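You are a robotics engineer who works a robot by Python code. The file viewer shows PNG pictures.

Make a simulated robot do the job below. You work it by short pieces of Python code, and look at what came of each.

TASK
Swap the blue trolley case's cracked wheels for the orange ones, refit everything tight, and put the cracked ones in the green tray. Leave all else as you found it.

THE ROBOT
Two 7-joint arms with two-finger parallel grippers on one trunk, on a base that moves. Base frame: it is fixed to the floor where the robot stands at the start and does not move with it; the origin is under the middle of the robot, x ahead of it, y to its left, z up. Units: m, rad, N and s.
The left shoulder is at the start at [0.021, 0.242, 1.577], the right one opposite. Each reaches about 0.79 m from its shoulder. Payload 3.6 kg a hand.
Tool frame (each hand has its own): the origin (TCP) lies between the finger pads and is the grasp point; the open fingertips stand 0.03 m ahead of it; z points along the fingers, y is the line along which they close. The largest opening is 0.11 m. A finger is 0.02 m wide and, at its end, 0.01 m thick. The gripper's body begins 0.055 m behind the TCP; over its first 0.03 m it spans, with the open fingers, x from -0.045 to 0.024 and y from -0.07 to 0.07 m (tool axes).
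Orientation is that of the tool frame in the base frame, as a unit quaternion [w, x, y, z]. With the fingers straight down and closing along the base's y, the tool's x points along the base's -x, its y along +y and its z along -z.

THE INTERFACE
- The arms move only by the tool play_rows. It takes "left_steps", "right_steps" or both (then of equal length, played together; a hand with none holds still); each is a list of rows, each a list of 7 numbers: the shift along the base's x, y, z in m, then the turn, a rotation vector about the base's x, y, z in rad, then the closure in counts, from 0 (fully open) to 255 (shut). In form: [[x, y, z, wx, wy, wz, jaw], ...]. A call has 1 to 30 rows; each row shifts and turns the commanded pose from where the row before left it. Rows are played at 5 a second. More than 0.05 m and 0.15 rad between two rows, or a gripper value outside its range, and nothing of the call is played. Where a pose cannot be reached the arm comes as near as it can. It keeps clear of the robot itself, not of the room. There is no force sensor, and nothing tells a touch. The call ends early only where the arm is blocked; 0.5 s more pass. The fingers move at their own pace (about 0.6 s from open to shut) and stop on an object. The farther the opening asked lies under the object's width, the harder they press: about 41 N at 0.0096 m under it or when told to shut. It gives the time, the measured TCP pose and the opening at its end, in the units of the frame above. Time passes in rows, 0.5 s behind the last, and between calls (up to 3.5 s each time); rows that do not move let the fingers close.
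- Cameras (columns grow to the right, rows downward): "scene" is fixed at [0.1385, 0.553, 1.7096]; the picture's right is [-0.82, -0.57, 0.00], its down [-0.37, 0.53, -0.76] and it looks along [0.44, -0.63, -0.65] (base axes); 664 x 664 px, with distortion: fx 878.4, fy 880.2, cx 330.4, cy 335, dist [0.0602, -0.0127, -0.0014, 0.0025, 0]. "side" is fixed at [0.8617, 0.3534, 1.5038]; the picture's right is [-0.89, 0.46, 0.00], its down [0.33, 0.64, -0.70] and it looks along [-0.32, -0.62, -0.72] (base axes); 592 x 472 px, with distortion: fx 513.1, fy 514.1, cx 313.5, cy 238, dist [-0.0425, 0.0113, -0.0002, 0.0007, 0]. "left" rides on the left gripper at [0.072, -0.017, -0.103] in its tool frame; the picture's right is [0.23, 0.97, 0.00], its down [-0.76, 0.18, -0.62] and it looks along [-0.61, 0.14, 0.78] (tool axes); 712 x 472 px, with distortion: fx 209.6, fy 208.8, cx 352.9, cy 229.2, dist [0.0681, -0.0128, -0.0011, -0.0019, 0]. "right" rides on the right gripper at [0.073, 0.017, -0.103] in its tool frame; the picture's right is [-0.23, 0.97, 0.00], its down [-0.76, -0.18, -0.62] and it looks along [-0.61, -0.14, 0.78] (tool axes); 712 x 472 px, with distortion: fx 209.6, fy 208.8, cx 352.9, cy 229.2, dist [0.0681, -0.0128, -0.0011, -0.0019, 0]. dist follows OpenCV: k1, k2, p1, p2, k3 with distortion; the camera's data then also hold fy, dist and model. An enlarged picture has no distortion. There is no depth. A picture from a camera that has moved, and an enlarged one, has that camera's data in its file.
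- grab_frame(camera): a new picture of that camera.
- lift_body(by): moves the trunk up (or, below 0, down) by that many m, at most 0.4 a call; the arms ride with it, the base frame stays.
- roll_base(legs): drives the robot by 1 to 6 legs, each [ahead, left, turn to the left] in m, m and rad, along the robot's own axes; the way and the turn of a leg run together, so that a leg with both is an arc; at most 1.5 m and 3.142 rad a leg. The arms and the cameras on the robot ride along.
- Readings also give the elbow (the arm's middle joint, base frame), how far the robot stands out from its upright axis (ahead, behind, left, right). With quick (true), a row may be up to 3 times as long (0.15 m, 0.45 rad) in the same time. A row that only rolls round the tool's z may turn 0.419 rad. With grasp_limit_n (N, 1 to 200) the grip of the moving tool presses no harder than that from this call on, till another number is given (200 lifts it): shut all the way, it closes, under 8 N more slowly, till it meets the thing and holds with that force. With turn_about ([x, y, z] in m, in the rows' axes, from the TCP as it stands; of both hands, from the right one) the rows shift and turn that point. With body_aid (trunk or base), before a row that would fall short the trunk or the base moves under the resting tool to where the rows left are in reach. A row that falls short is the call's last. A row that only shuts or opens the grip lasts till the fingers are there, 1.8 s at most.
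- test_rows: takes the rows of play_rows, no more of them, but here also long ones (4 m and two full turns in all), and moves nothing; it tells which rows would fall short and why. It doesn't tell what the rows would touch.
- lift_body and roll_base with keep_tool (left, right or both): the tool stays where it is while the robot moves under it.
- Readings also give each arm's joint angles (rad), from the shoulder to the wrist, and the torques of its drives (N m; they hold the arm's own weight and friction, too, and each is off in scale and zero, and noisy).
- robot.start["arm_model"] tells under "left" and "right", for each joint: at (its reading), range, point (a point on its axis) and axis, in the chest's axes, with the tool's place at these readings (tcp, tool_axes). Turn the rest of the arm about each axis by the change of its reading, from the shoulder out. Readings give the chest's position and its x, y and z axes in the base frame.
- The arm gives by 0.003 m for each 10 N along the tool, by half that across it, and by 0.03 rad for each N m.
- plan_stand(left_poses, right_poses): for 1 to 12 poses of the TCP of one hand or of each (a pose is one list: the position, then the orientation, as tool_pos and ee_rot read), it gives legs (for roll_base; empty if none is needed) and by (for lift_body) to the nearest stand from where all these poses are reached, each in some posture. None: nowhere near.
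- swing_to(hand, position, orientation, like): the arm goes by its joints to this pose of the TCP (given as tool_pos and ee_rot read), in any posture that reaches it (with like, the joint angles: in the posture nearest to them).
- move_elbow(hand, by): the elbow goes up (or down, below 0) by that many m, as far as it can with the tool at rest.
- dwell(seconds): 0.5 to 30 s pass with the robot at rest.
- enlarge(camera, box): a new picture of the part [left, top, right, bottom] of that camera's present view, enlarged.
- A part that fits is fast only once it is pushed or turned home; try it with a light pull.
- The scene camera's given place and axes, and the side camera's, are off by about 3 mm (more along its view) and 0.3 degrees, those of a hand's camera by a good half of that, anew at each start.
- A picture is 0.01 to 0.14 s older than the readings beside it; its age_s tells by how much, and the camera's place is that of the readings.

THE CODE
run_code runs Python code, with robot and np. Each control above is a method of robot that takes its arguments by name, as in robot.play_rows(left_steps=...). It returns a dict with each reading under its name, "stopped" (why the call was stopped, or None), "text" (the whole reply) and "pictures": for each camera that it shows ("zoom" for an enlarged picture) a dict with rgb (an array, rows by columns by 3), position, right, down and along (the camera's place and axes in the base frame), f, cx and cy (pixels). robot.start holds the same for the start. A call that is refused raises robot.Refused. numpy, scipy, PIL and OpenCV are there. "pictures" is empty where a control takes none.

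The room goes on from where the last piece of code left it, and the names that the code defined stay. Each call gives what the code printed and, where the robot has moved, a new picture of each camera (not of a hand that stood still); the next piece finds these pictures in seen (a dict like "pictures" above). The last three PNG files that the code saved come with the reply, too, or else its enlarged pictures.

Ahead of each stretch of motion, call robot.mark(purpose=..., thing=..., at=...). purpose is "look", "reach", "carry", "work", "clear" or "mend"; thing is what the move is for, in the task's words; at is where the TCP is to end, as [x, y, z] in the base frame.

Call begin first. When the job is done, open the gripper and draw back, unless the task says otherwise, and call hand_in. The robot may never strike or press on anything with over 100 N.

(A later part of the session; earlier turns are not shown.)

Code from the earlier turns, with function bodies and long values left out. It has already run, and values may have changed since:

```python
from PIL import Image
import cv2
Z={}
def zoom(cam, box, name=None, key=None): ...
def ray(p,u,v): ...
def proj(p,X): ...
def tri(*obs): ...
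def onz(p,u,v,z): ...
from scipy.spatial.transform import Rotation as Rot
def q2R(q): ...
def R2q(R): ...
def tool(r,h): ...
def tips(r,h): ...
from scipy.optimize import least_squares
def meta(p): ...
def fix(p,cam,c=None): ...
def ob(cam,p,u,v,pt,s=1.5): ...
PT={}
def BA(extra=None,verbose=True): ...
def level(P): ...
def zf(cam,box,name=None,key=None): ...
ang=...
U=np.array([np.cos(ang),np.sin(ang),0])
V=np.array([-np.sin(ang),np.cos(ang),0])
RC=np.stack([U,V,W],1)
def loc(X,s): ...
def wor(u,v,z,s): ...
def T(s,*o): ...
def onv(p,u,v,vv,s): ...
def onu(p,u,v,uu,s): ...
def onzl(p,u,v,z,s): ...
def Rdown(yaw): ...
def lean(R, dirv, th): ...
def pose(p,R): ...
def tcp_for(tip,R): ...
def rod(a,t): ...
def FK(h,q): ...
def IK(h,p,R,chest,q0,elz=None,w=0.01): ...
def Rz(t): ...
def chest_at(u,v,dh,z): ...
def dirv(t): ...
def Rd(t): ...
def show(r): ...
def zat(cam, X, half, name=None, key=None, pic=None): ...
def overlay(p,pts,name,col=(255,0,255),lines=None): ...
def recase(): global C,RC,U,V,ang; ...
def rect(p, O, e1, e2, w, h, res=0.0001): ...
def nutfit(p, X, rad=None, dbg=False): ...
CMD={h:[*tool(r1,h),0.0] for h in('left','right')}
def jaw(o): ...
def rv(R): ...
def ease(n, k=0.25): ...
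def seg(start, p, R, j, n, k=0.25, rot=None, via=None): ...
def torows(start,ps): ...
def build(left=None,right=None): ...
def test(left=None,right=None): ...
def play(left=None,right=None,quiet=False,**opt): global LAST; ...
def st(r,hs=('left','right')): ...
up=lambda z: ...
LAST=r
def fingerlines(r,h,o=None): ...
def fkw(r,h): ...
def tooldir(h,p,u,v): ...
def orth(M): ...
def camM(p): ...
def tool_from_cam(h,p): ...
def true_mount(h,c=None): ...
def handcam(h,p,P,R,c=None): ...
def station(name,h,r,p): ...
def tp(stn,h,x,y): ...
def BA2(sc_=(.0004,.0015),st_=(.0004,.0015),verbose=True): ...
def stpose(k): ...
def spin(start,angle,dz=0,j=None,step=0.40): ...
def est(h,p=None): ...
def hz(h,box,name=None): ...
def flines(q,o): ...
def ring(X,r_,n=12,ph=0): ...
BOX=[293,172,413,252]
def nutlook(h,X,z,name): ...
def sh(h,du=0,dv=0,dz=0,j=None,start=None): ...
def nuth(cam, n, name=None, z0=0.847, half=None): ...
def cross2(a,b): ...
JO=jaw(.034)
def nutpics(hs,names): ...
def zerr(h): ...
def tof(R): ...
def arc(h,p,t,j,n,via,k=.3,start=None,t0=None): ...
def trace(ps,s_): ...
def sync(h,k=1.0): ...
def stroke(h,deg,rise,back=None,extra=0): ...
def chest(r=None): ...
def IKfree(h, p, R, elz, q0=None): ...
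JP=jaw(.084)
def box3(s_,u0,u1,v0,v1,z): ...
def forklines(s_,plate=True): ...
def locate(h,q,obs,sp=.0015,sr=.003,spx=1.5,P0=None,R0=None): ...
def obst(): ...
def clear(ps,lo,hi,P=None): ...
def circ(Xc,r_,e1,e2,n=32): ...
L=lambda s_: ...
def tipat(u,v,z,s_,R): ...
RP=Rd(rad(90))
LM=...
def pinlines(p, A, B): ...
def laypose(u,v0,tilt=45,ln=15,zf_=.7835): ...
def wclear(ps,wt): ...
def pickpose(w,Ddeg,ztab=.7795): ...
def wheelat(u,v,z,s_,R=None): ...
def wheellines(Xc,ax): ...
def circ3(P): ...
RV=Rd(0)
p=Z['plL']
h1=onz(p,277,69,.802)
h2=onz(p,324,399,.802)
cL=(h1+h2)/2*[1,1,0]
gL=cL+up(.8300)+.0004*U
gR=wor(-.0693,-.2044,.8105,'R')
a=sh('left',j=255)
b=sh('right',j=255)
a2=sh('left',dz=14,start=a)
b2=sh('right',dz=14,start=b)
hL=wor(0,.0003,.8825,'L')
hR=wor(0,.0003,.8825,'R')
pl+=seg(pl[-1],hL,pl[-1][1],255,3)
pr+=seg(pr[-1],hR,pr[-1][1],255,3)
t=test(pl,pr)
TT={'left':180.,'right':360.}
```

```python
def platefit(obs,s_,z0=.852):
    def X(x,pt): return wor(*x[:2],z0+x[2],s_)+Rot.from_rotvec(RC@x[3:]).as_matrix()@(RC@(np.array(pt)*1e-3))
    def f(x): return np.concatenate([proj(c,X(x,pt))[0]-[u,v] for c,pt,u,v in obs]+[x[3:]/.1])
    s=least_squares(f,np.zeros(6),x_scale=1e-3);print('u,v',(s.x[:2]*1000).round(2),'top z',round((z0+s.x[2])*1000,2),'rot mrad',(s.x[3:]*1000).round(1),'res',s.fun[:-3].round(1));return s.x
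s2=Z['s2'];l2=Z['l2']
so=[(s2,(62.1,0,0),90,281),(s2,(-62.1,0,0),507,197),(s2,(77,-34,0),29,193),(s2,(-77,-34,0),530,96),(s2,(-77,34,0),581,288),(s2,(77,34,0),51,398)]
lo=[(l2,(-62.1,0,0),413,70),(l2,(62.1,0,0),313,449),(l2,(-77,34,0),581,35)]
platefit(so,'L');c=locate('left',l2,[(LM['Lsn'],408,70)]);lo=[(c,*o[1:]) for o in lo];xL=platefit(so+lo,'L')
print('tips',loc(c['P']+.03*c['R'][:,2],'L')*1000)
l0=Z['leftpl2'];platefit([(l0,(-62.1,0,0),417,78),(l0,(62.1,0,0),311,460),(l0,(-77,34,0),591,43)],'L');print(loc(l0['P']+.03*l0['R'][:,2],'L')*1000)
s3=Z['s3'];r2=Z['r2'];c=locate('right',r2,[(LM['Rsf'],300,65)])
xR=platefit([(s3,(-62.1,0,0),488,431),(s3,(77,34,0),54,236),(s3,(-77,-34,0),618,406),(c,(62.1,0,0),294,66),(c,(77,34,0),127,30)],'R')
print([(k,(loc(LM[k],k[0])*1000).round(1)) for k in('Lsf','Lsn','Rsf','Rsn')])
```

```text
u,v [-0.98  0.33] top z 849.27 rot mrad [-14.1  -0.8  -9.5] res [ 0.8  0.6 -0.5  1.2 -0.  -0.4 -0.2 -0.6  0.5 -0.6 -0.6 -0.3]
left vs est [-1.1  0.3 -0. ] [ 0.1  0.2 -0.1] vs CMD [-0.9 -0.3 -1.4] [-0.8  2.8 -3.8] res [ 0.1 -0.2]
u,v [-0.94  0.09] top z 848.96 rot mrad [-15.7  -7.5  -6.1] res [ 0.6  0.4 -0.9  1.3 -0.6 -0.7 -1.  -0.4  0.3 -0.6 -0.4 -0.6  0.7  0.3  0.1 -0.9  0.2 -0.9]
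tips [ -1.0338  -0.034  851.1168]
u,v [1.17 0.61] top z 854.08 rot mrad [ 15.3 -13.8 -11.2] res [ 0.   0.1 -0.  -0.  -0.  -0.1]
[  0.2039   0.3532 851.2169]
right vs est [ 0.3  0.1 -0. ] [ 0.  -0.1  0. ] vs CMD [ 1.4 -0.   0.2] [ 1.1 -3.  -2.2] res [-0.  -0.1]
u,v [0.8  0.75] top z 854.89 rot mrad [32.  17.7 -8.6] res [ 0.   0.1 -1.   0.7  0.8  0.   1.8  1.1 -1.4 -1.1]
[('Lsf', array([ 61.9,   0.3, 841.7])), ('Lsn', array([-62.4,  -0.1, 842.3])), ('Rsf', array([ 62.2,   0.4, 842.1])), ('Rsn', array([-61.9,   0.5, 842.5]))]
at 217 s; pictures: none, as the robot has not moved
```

```python
robot.mark(purpose='work',thing="seat the keeper plates",at=list(map(float,wor(0,0,.864,'L'))))
a=sh('left',.7,0,-1);a=(a[0],Rz(.009)@a[1],255);b=sh('right',-.6,-.2,-3);b=(b[0],Rz(.004)@b[1],255)
pl=[a]+seg(a,a[0]-up(.0161),a[1],255,7);pr=[b]+seg(b,b[0]-up(.0193),b[1],255,7)
r=play(pl,pr)
Z['l3']=hz('left',[215,60,495,266]);Z['r3']=hz('right',[215,60,495,266])
Image.fromarray(np.hstack([Z['l3']['rgb'],Z['r3']['rgb']])).save('a.png')
for cam,s_,f in(('side','L','b.png'),('scene','R','c.png')):
    p=zat(cam,wor(0,0,.835,s_),60);overlay(p,[],f,lines=[box3(s_,-.077,.077,-.034,.034,.832)])
```

```text
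t=219.1 left tip[L] [  0.5   0.6 834.4] err [-0.   0.2 -1. ] rot [ 1.  4. -4.] open 0.0668 
    q [1.213, 0.52, -1.389, 1.627, 1.742, -1.852, 1.426] tq [13.86, 0.33, 6.75, 2.01, -0.04, 0.02, -0.26] elb [-211.  465. 1079.]
t=219.1 right tip[R] [  0.2   1.  829.8] err [ 0.8  0.9 -0.4] rot [-0. -0. -7.] open 0.0669 
    q [1.192, 0.614, -1.471, 1.901, 1.696, -1.838, -1.038] tq [13.23, 0.88, 6.15, 3.15, -0.12, -0.07, -0.1] elb [ -41. -287. 1078.]
at 219 s; pictures: scene, right, left, side, a.png, b.png, c.png
```

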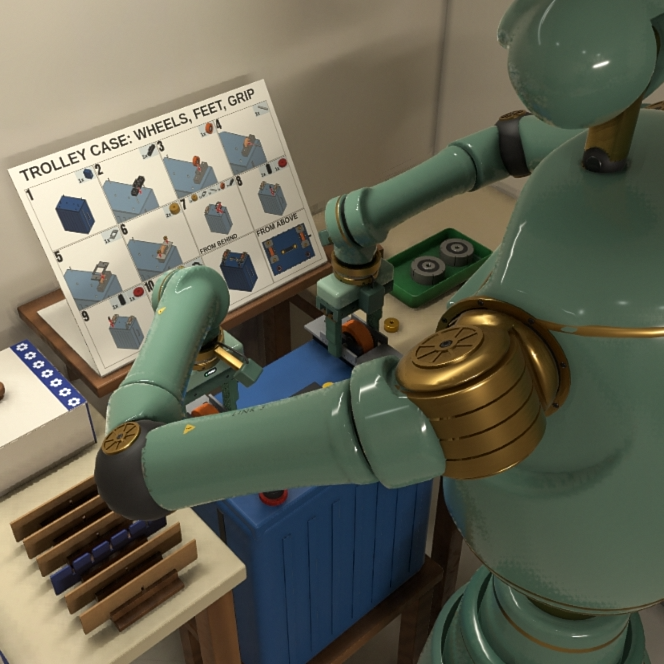

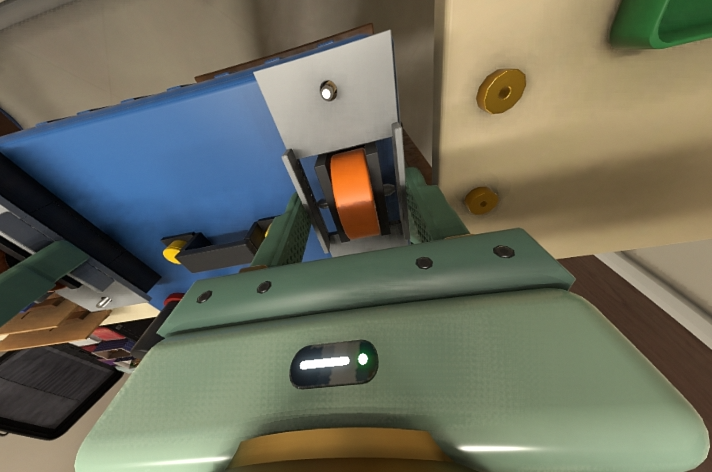

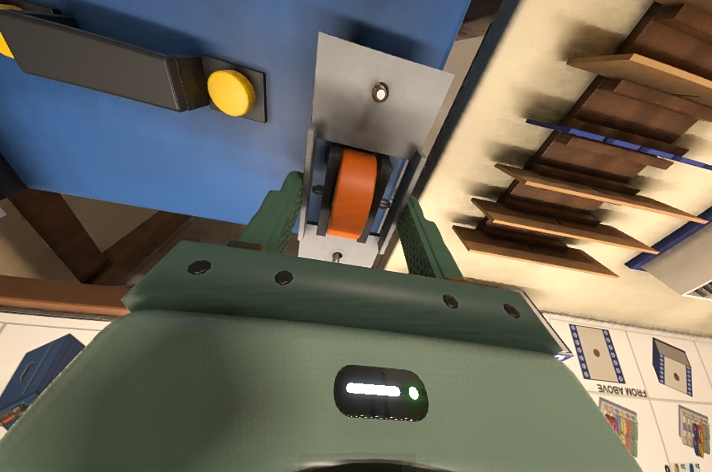

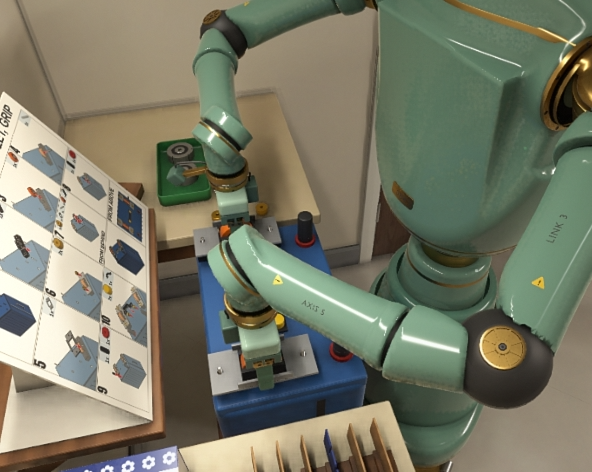

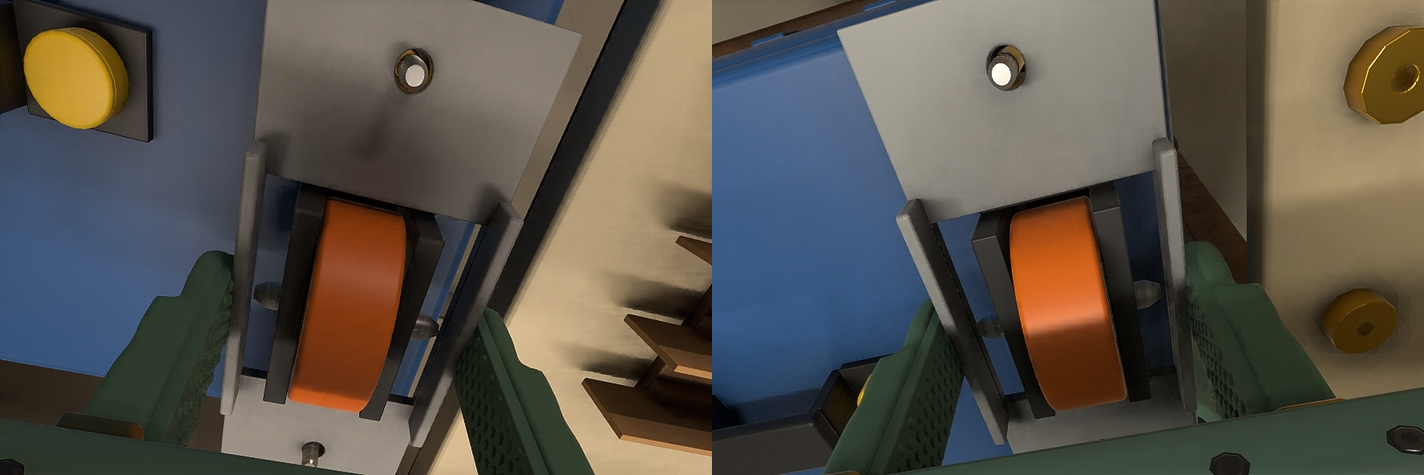

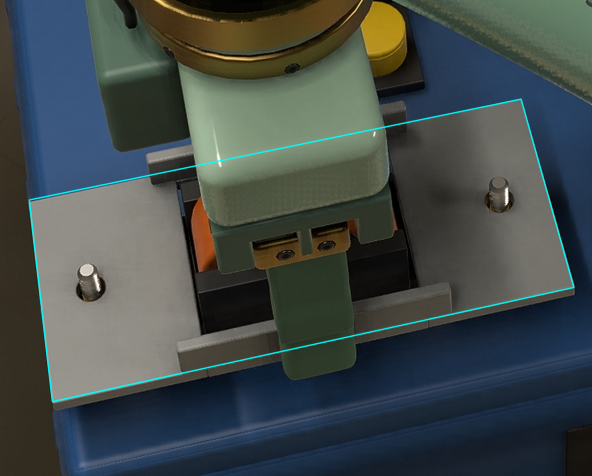

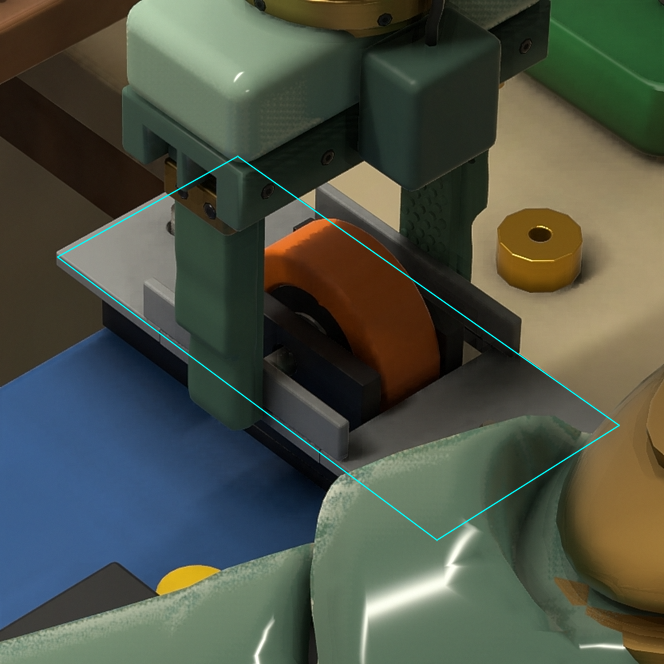

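```python
print(PT, ang)
for h in ('left','right'): print(h, np.round(LAST[h+'_joints'],2) if h+'_joints' in LAST else [k for k in LAST])
for c in ('scene','side'): Image.fromarray(robot.grab_frame(camera=c)['pictures'][c]['rgb']).save(c+'.png')
```

```text
{'Lc1': array([ 0.8293, -0.0177,  0.832 ]), 'Lc2': array([ 0.8135, -0.0835,  0.8322]), 'Lc3': array([ 0.6638, -0.0471,  0.8317]), 'Lc4': array([0.6797, 0.0187, 0.8319]), 'Lfar': array([ 0.8068, -0.0472,  0.8451]), 'Lnear': array([ 0.6863, -0.0181,  0.8453]), 'Rc1': array([ 0.7657, -0.281 ,  0.832 ]), 'Rc2': array([ 0.7497, -0.3465,  0.8321]), 'Rc3': array([ 0.6005, -0.3102,  0.832 ]), 'Rc4': array([ 0.6164, -0.244 ,  0.8323]), 'Rfar': array([ 0.7431, -0.31  ,  0.8452]), 'Rnear': array([ 0.6226, -0.2809,  0.8453]), 'w1': array([ 0.889 , -0.7372,  0.8004]), 'w2': array([ 0.7652, -0.7992,  0.8005])} -0.23726804758222442
left ['stopped', 'text', 'time_s', 'left_tool_pos', 'left_ee_rot', 'left_opening', 'left_joint angles', 'left_joint torques', 'left_elbow', 'right_tool_pos', 'right_ee_rot', 'right_opening', 'right_joint angles', 'right_joint torques', 'right_elbow', "left joints allow a turn about the tool's z of", "right joints allow a turn about the tool's z of", 'trunk travel left (down, up)', 'robot x, y, heading', 'stands out', 'chest position', 'chest axes', 'pictures']
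right ['stopped', 'text', 'time_s', 'left_tool_pos', 'left_ee_rot', 'left_opening', 'left_joint angles', 'left_joint torques', 'left_elbow', 'right_tool_pos', 'right_ee_rot', 'right_opening', 'right_joint angles', 'right_joint torques', 'right_elbow', "left joints allow a turn about the tool's z of", "right joints allow a turn about the tool's z of", 'trunk travel left (down, up)', 'robot x, y, heading', 'stands out', 'chest position', 'chest axes', 'pictures']
at 219 s; pictures: scene.png, side.png
```

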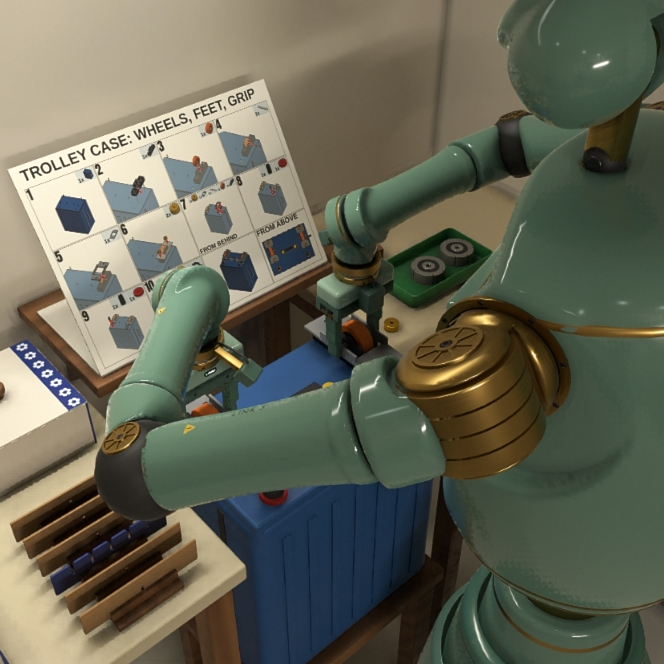

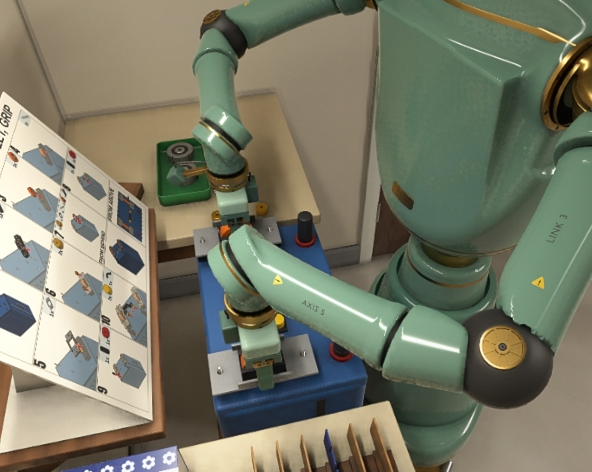

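```python
PK={'Lnear':wor(-.105,-.078,.798,'L'),'Lfar':wor(-.105,-.135,.798,'L'),'Rnear':wor(-.062,-.112,.7767,'R'),'Rfar':wor(.029,-.112,.7767,'R')}
# measure parked nuts in the fixed cameras
zat('side',PK['Rnear']+up(.01),45,'a.png','s1');zat('scene',PK['Rfar']+up(.01),45,'b.png','s2')
def go_nut(h,name,t,hover,n=13):
    o=[sh(h,j=JP)];o+=[sh(h,dz=14,start=o[-1])];s=o[-1]
    tgt=PK[name]+up(hover+.03)
    return o+arc(h,tgt,t,JO,n,[np.array([*s[0][:2],.945]),np.array([*tgt[:2],.955])],k=.2,start=s)
Lp=go_nut('left','Lnear',240,.03,16);Rp=go_nut('right','Rnear',468,.03,16)
trace(Lp,'L');trace(Rp,'R')
print([round(tof(R)) for p,R,j in Lp],[round(.11*(1-j/255)*1000) for p,R,j in Lp])
test(Lp+[sh('left',dz=-27,start=Lp[-1])],Rp+[sh('right',dz=-27,start=Rp[-1])]);
```

```text
[  1   0 835] [  1   0 849] [  0   0 855] [ -1  -1 863] [ -5  -4 873] [-11  -9 883] [-20 -15 890] [-30 -22 896] [-41 -30 899] [-52 -39 900] [-64 -47 898] [-75 -55 893] [-85 -63 886] [-93 -69 875] [-100  -74  862] [-103  -77  848] [-105  -78  836] [-105  -78  828] 
[ -1   0 830] [ -1   0 844] [ -1   0 850] [ -2  -2 859] [ -4  -6 870] [ -8 -13 880] [-13 -22 888] [-18 -32 894] [-25 -44 896] [-31 -56 896] [-38 -68 893] [-44 -80 887] [-50 -90 878] [-55 -99 865] [ -59 -106  848] [ -61 -110  831] [ -62 -112  817] [ -62 -112  807] 
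[-179, -179, -178, -175, -171, -167, -163, -158, -154, -150, -145, -141, -137, -132, -128, -124, -122, -120] [84, 84, 83, 80, 77, 74, 70, 66, 63, 59, 55, 52, 48, 44, 41, 38, 35, 34]
left_steps 19 max step 0.027 0.075
right_steps 19 max step 0.027 0.137
every row is in reach
at 219 s; pictures: scene, side, a.png, b.png
```

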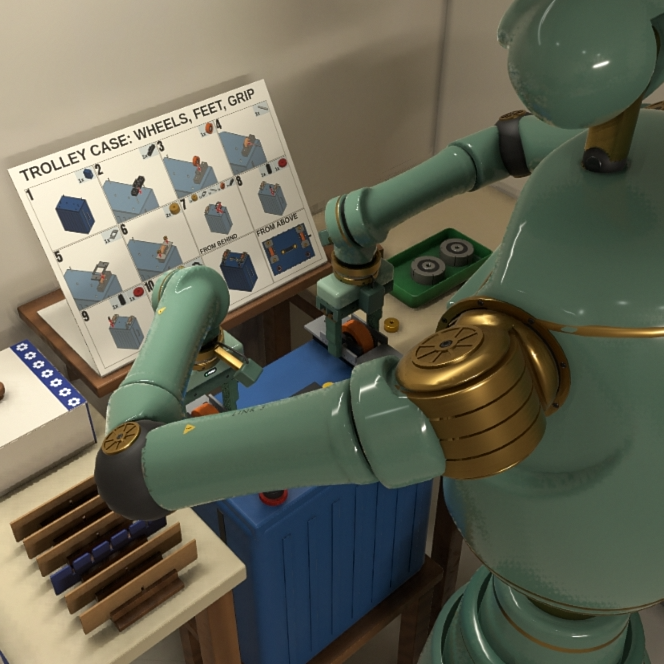

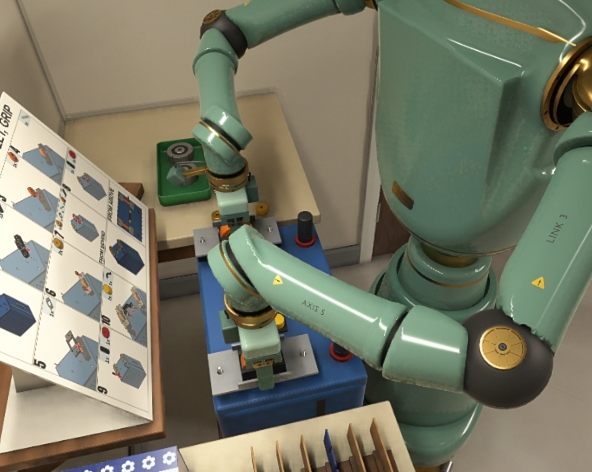

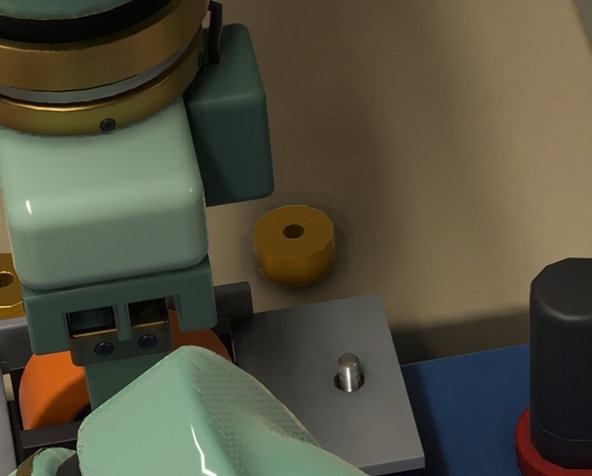

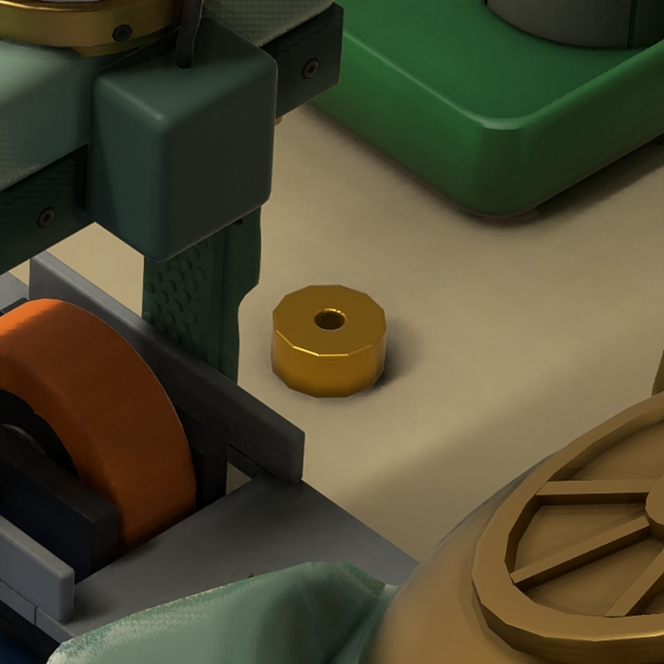

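```python
for k,n in(('s1','Rnear'),('s2','Rfar')):
    X,r_,ph,im=nutfit(Z[k],PK[n]+up(.0135));print(n,(loc(X,'R')*1000).round(1),r_,ph)
robot.mark(purpose='clear',thing='keeper plates',at=list(map(float,Lp[5][0])))
play(Lp[:1],Rp[:1],quiet=True)
robot.mark(purpose='reach',thing='the nuts of the wheel keeper plates',at=list(map(float,Lp[-1][0])))
play(Lp[1:],Rp[1:]);TT.update(left=240.,right=468.)
qL=hz('left',[273,150,433,256]);qR=hz('right',[283,150,443,256])
ims=[]
for h,q,n in(('left',qL,'Lnear'),('right',qR,'Rnear')):
    X,r_,ph,im=nutfit(q,PK[n]+up(.0135));print(n,(loc(X,n[0])*1000).round(1),r_,ph,'nut-tool',((X-q['P'])@RC*1000).round(1));ims.append(im)
Image.fromarray(np.hstack(ims)).save('a.png');Image.fromarray(np.hstack([qL['rgb'],qR['rgb']])).save('b.png')
```

```text
Rnear [ -61.8 -112.6  790.2] 12.87 3.5
Rfar [  28.8 -111.3  790.2] 12.76 5.1
t=223.7 left tip[L] [-104.7  -77.4  826.9] err [ 0.4  0.7 -1.1] rot [-4.  2. -3.] open 0.0338 
    q [1.265, 0.504, -1.648, 2.012, 1.663, -1.785, 2.902] tq [11.13, -1.02, 5.76, 1.79, -0.11, 0.01, -0.21] elb [-204.  464. 1088.]
t=223.7 right tip[R] [ -61.3 -113.3  809.2] err [ 0.8 -1.3  2.5] rot [ 1.  2. -8.] open 0.0339 
    q [0.878, 0.981, -1.319, 2.227, 1.515, -1.794, -3.004] tq [8.73, 4.51, 5.08, 4.12, 0.07, -0.07, -0.06] elb [-116. -394. 1068.]
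Lnear [-106.   -77.4  811.5] 12.08 15.2 nut-tool [ -1.7  -0.9 -46.1]
Rnear [ -61.8 -114.   790.2] 12.77 3.4 nut-tool [ -1.   -1.4 -48.8]
at 224 s; pictures: scene, right, left, side, a.png, b.png
```

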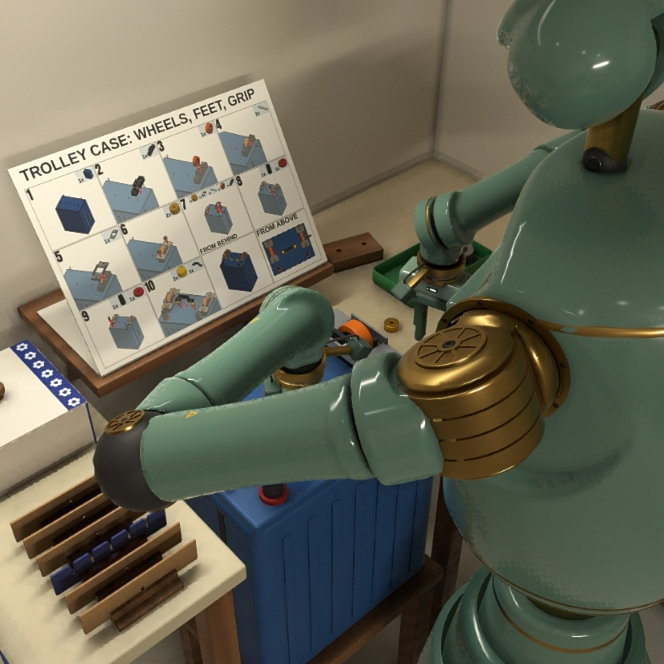

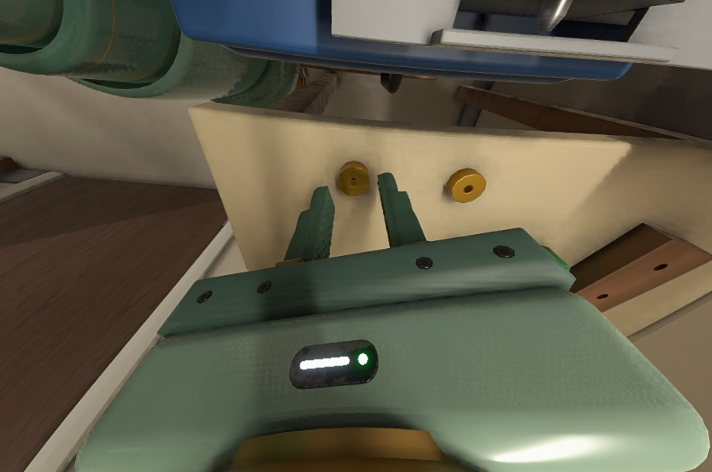

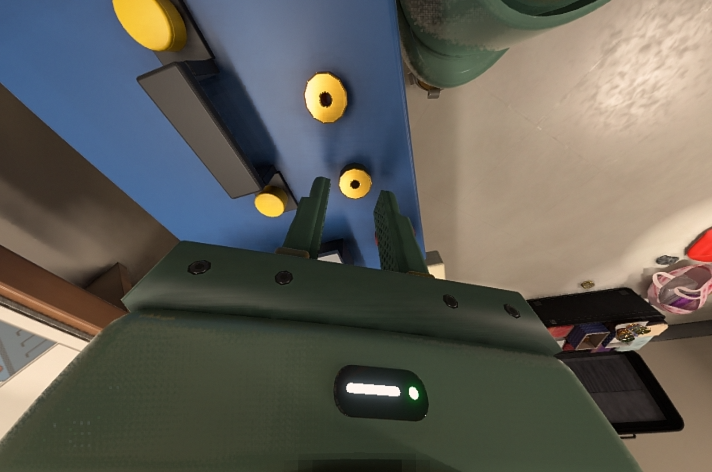

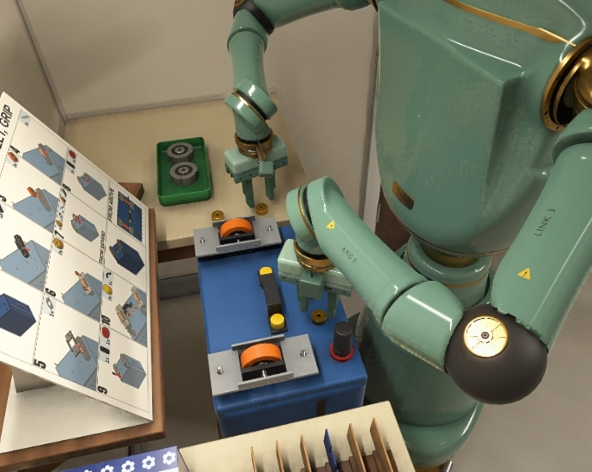

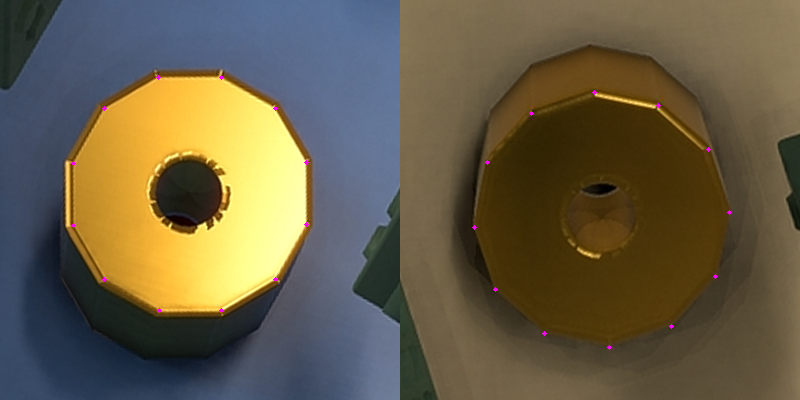

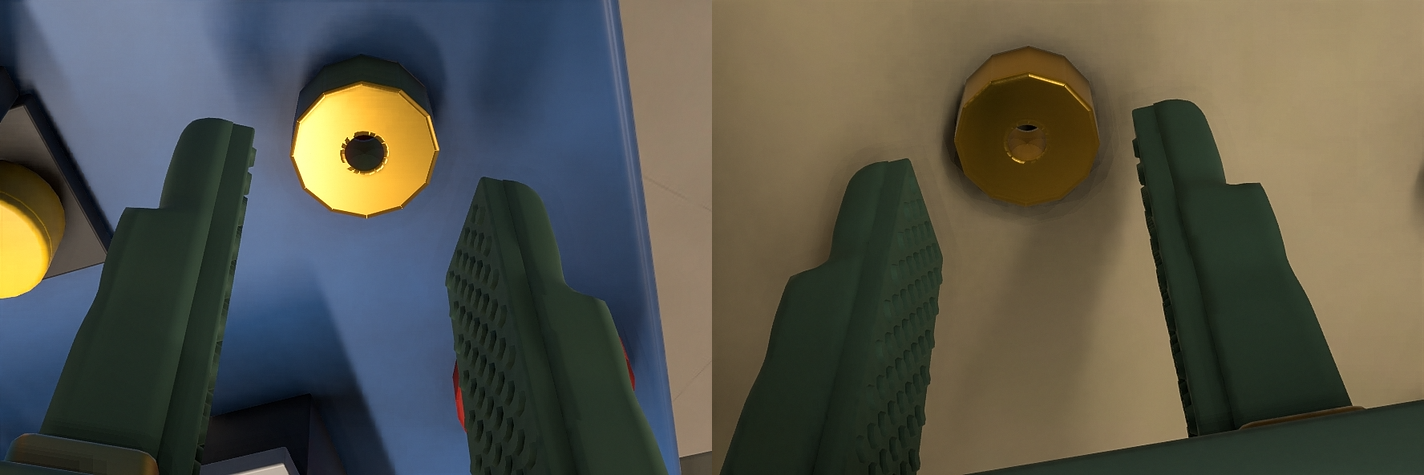

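```python
for h in('left','right'): print(LAST[h+" joints allow a turn about the tool's z of"])
for s_,nm in(('L','a.png'),('R','b.png')):
    p=zat('side',wor(0,0,.835,s_),66 if s_=='L' else 56)
    L=[[wor(u,v,.832,s_) for u,v in[(-.077,-.034),(.077,-.034),(.077,.034),(-.077,.034),(-.077,-.034)]]]
    overlay(p,[PT[s_+'c%d'%i] for i in(1,2,3,4)],nm,lines=[])
p=zat('scene',wor(0,0,.835,'R'),60);overlay(p,[PT['Rc%d'%i] for i in(1,2,3,4)],'c.png')
for h,uv in(('left',(357,192)),('right',(366,169))):
    q=hz(h,BOX);o,d=ray(q,*uv);o=(o-q['P'])@q['R'];d=d@q['R']
    print(h,[((o+d*(z-o[2])/d[2])*1000).round(2) for z in(.018,.019,.020,.021)])
```

```text
[5.934, 0.0]
[5.934, 0.0]
left [array([ 0.63, -0.03, 18.  ]), array([ 0.02,  0.12, 19.  ]), array([-0.58,  0.26, 20.  ]), array([-1.18,  0.4 , 21.  ])]
right [array([ 0.37, -0.23, 18.  ]), array([-0.21, -0.35, 19.  ]), array([-0.79, -0.47, 20.  ]), array([-1.37, -0.6 , 21.  ])]
at 224 s; pictures: a.png, b.png, c.png
```

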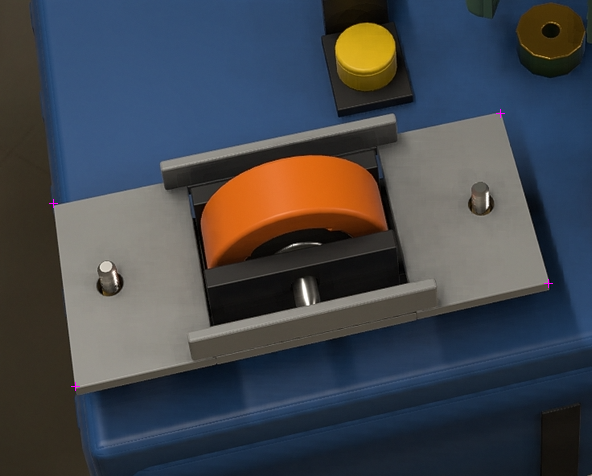

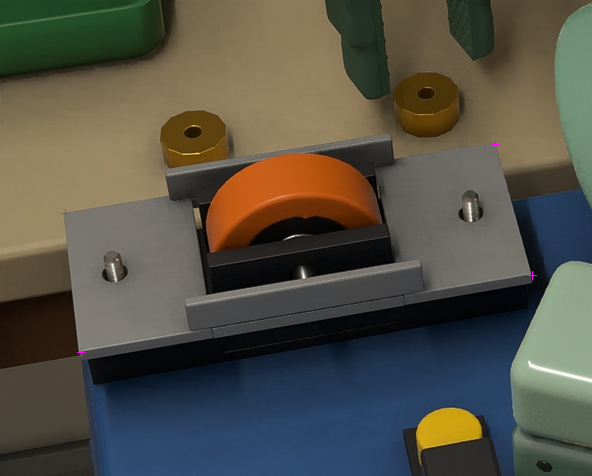

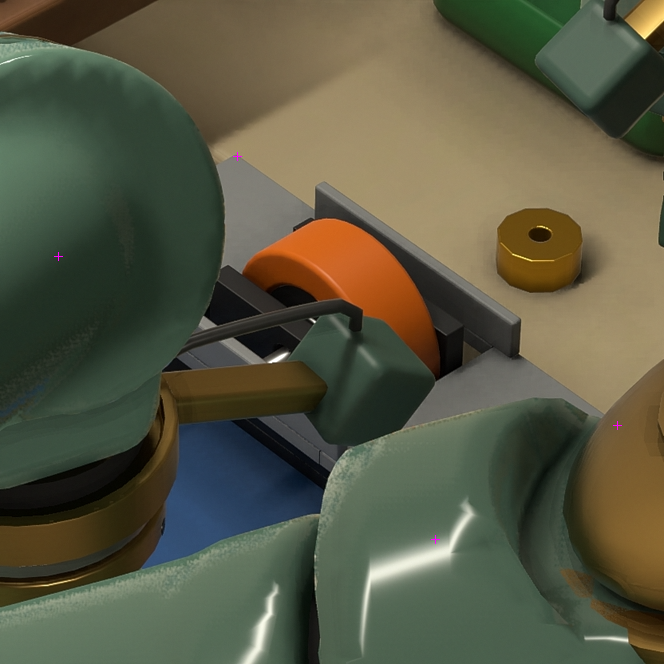

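```python
robot.mark(purpose='reach',thing='the nuts of the wheel keeper plates',at=list(map(float,PK['Lnear']+up(.033))))
a=sh('left',-1.3,-.6,-26.5);b=sh('right',-.7,-1.1,-27.5)
play(seg(CMD['left'],*a,4),seg(CMD['right'],*b,4))
def look2(names,src,zs,save='a.png'):
    ims=[];out={}
    for h,n,z in zip(('left','right'),names,zs):
        if n is None: continue
        q=hz(h,BOX);X0=np.array([*src[n][:2],z]);X,r_,ph,im=nutfit(q,X0)
        print(h,n,(loc(X,n[0])*1000).round(1),'r',r_,'ph',ph,'nut in tool',((X-q['P'])@q['R']*1000).round(2),'nut-tool uv',((X-q['P'])@RC*1000).round(2)[:2],'tipz',round((q['P']+.03*q['R'][:,2])[2]*1000,1))
        im2=np.ascontiguousarray(q['rgb']).copy();cv2.drawMarker(im2,(357,192) if h=='left' else (366,169),(255,0,255),cv2.MARKER_CROSS,11,1)
        ims.append((im,im2));out[h]=(q,X)
    Image.fromarray(np.hstack([i[1] for i in ims])).save(save);Image.fromarray(np.hstack([i[0] for i in ims])).save('fit.png');return out
o=look2(('Lnear','Rnear'),PK,(.8115,.7902))
Image.fromarray(np.hstack([zat('side',PK[n]+up(.012),25)['rgb'][:470] for n in('Lnear','Rnear')])).save('b.png')
```

```text
t=225.1 left tip[L] [-106.3  -78.7  800.7] err [ 0.1 -0.  -0.8] rot [-4.  2. -3.] open 0.0338 
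    q [1.204, 0.494, -1.658, 1.963, 1.583, -1.745, 2.859] tq [11.33, -0.66, 5.89, 2.4, -0.05, -0.03, -0.21] elb [-212.  459. 1069.]
t=225.1 right tip[R] [ -61.6 -114.2  779.3] err [ 1.1 -1.1  0.1] rot [ 2. -1.  1.] open 0.0339 
    q [1.241, 0.956, -1.827, 2.162, 1.391, -1.454, -3.019] tq [9.88, 3.04, 4.77, 3.35, 0.0, -0.14, -0.06] elb [ -80. -380. 1113.]
left Lnear [-106.3  -78.4  811.5] r 11.97 ph 15.4 nut in tool [ 0.07  0.39 19.33] nut-tool uv [-0.41  0.07] tipz 800.8
right Rnear [ -61.8 -113.4  790.2] r 12.65 ph 3.7 nut in tool [ 0.35 -0.07 19.53] nut-tool uv [-0.19  0.33] tipz 779.7
at 225 s; pictures: scene, right, left, side, a.png, fit.png, b.png
```

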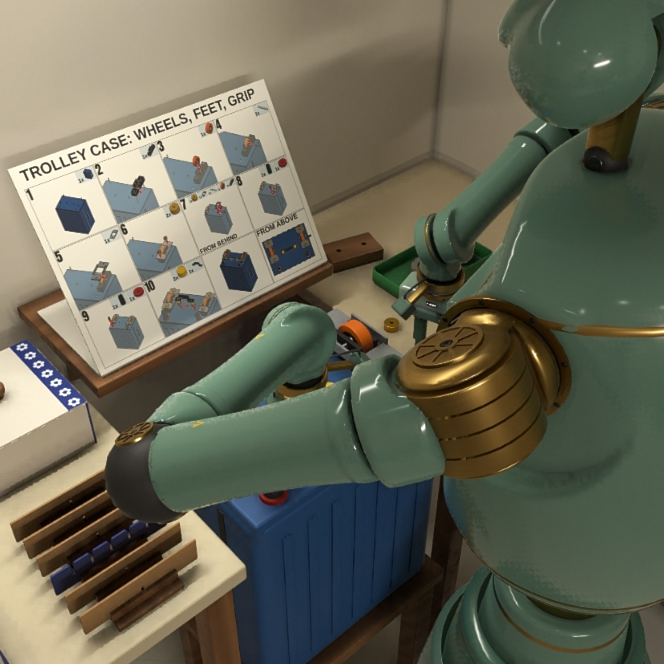

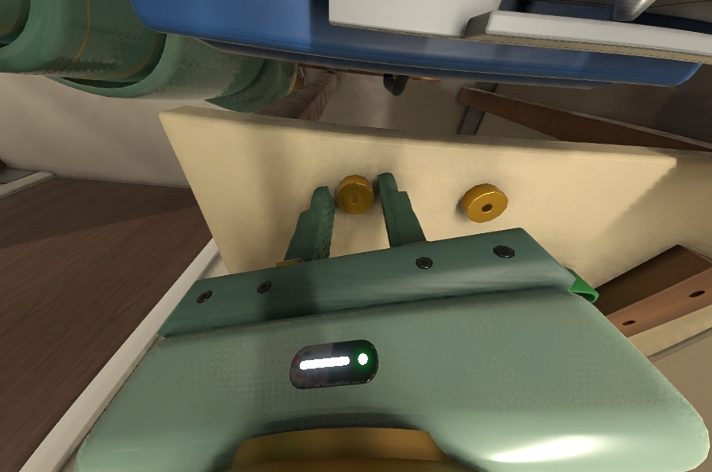

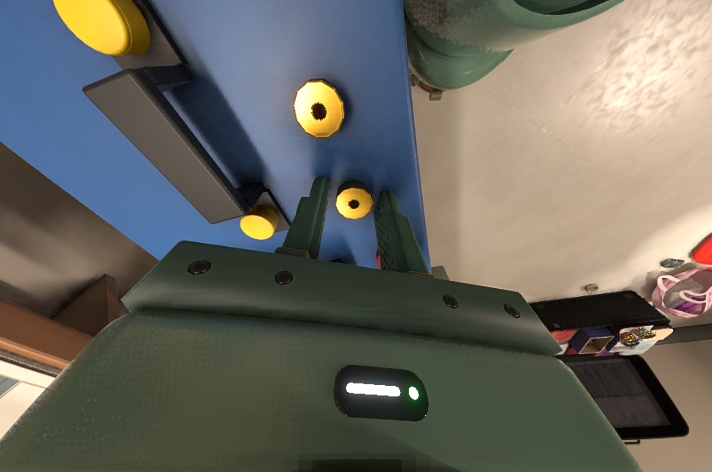

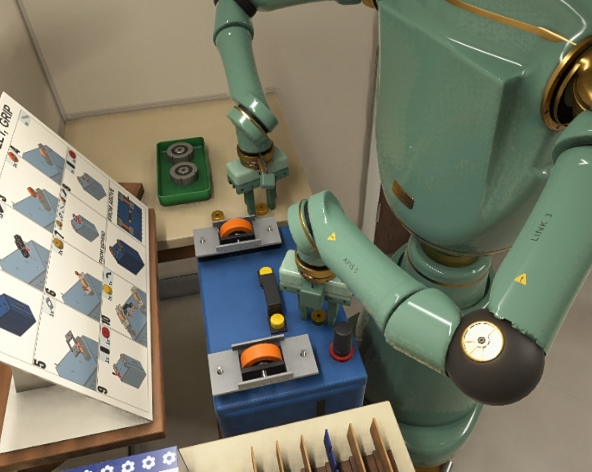

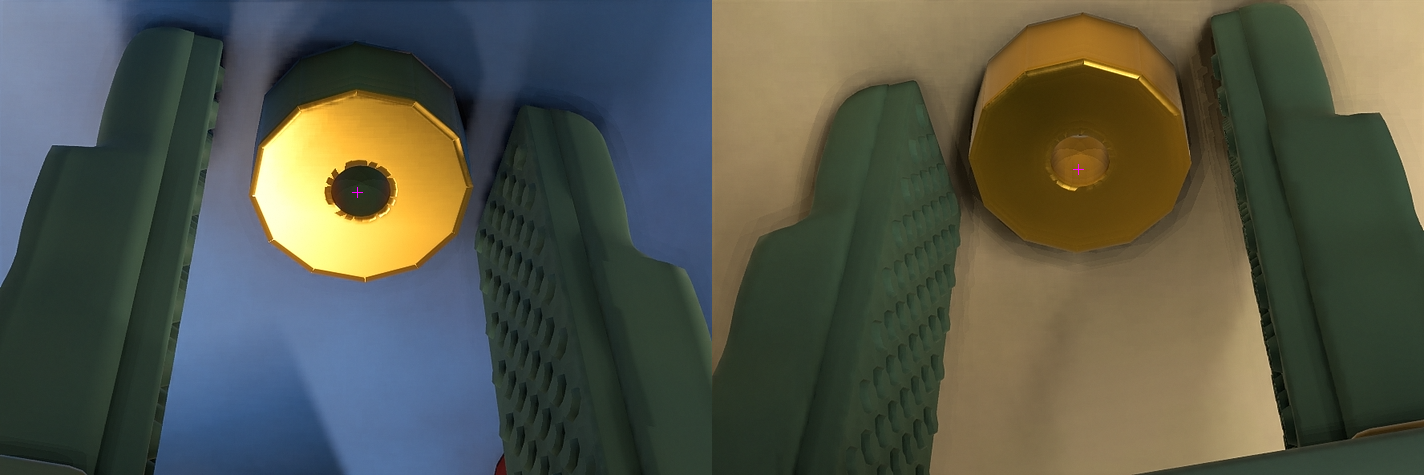

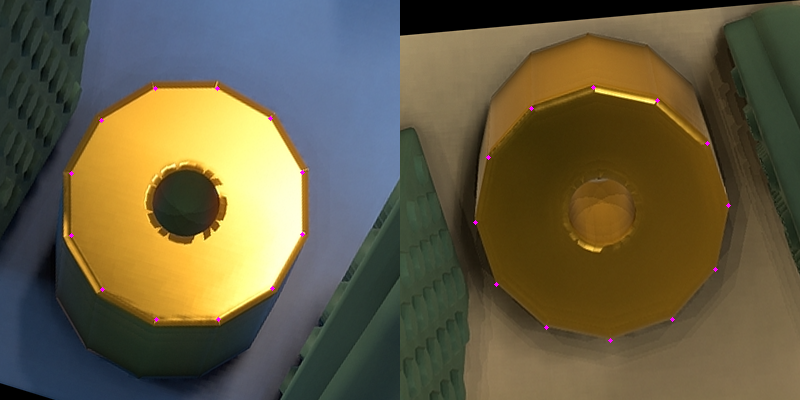

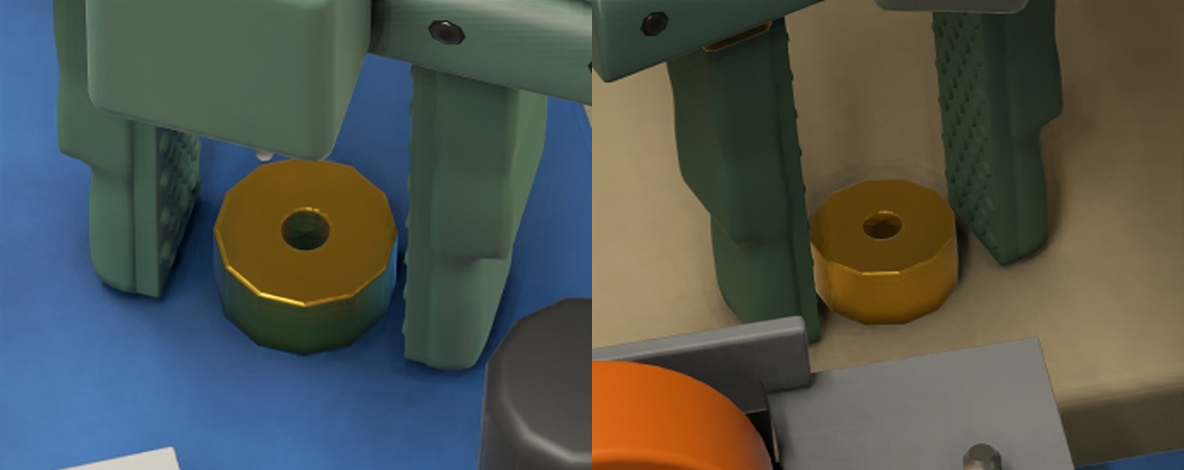

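```python
STUD={'Lnear':wor(-.0622,-.0001,.8423,'L'),'Lfar':wor(.0619,.0002,.8422,'L'),'Rnear':wor(-.0619,.0003,.8423,'R'),'Rfar':wor(.0621,.0002,.8422,'R')}
def carry_nut(h,name,t,n,ztop,hov=.0115):
    s=sh(h,j=255);tgt=STUD[name]+up(hov+.03)
    return arc(h,tgt,t,255,n,[np.array([*s[0][:2],ztop]),np.array([*(s[0][:2]*.6+tgt[:2]*.4),ztop]),np.array([*tgt[:2],ztop])],k=.3,start=s)
Lp=carry_nut('left','Lnear',240,10,.905);Rp=carry_nut('right','Rnear',468,10,.908)
trace(Lp,'L');trace(Rp,'R');test(Lp,Rp)
robot.mark(purpose='reach',thing='the nuts of the wheel keeper plates',at=list(map(float,CMD['left'][0])))
play([sh('left',j=255)]*2,[sh('right',j=255)]*2)
assert all(.021<LAST[h+'_opening']<.027 for h in('left','right'))
robot.mark(purpose='carry',thing='nuts to the near studs',at=list(map(float,Lp[-1][0])))
play(Lp,Rp)
qL=hz('left',[293,152,413,232]);qR=hz('right',[293,152,413,232])
overlay(qL,[STUD['Lnear']],'l.png');overlay(qR,[STUD['Rnear']],'r.png')
Image.fromarray(np.hstack([np.array(Image.open(f)) for f in('l.png','r.png')])).save('a.png')
Image.fromarray(np.hstack([zat('side',STUD[n]+up(.006),25,key='s'+n)['rgb'][:470] for n in('Lnear','Rnear')])).save('b.png')
Image.fromarray(np.hstack([zat('scene',STUD[n]+up(.006),25,key='c'+n)['rgb'] for n in('Lnear','Rnear')])).save('c.png')
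```

```text
[-106  -78  816] [-104  -75  834] [-100  -68  851] [-94 -57 863] [-86 -42 869] [-78 -27 870] [-70 -14 868] [-65  -5 863] [-63  -1 858] [-62   0 854] 
[ -63 -112  798] [ -63 -108  823] [-63 -98 846] [-62 -81 862] [-62 -61 870] [-62 -39 872] [-62 -19 870] [-62  -6 864] [-62  -1 859] [-62   0 854] 
left_steps 10 max step 0.0192 0.0
right_steps 10 max step 0.0256 0.0
every row is in reach
t=225.9 left tip[L] [-105.4  -77.7  800.2] err [ 1.   1.  -1.3] rot [-5.  4. -3.] open 0.0239 
    q [1.203, 0.496, -1.658, 1.965, 1.583, -1.744, 2.859] tq [11.45, -0.82, 5.84, 2.22, 0.0, -0.03, -0.24] elb [-211.  460. 1072.]
t=225.9 right tip[R] [ -61.6 -114.3  779.3] err [ 1.1 -1.2  0.1] rot [ 2. -1.  1.] open 0.0238 
    q [1.241, 0.956, -1.826, 2.162, 1.391, -1.454, -3.019] tq [9.73, 2.24, 4.76, 2.9, -0.1, -0.13, -0.07] elb [ -80. -380. 1113.]
t=228.7 left tip[L] [-61.9   0.7 852.4] err [ 0.4  1.  -1.4] rot [-5.  4. -3.] open 0.0001 
    q [1.314, 0.67, -1.545, 1.934, 1.772, -1.782, 2.63] tq [12.9, 0.1, 6.6, 1.47, -0.02, -0.01, -0.22] elb [-234.  503. 1108.]
t=228.7 right tip[R] [-60.3   0.2 854. ] err [ 1.6 -0.3  0.2] rot [ 6. -1. -2.] open 0.0238 
    q [1.442, 0.616, -1.77, 2.136, 1.705, -1.67, -2.707] tq [12.42, 0.46, 6.26, 2.48, -0.04, -0.02, -0.14] elb [ -20. -281. 1136.]
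at 229 s; pictures: scene, right, left, side, a.png, b.png, c.png
```

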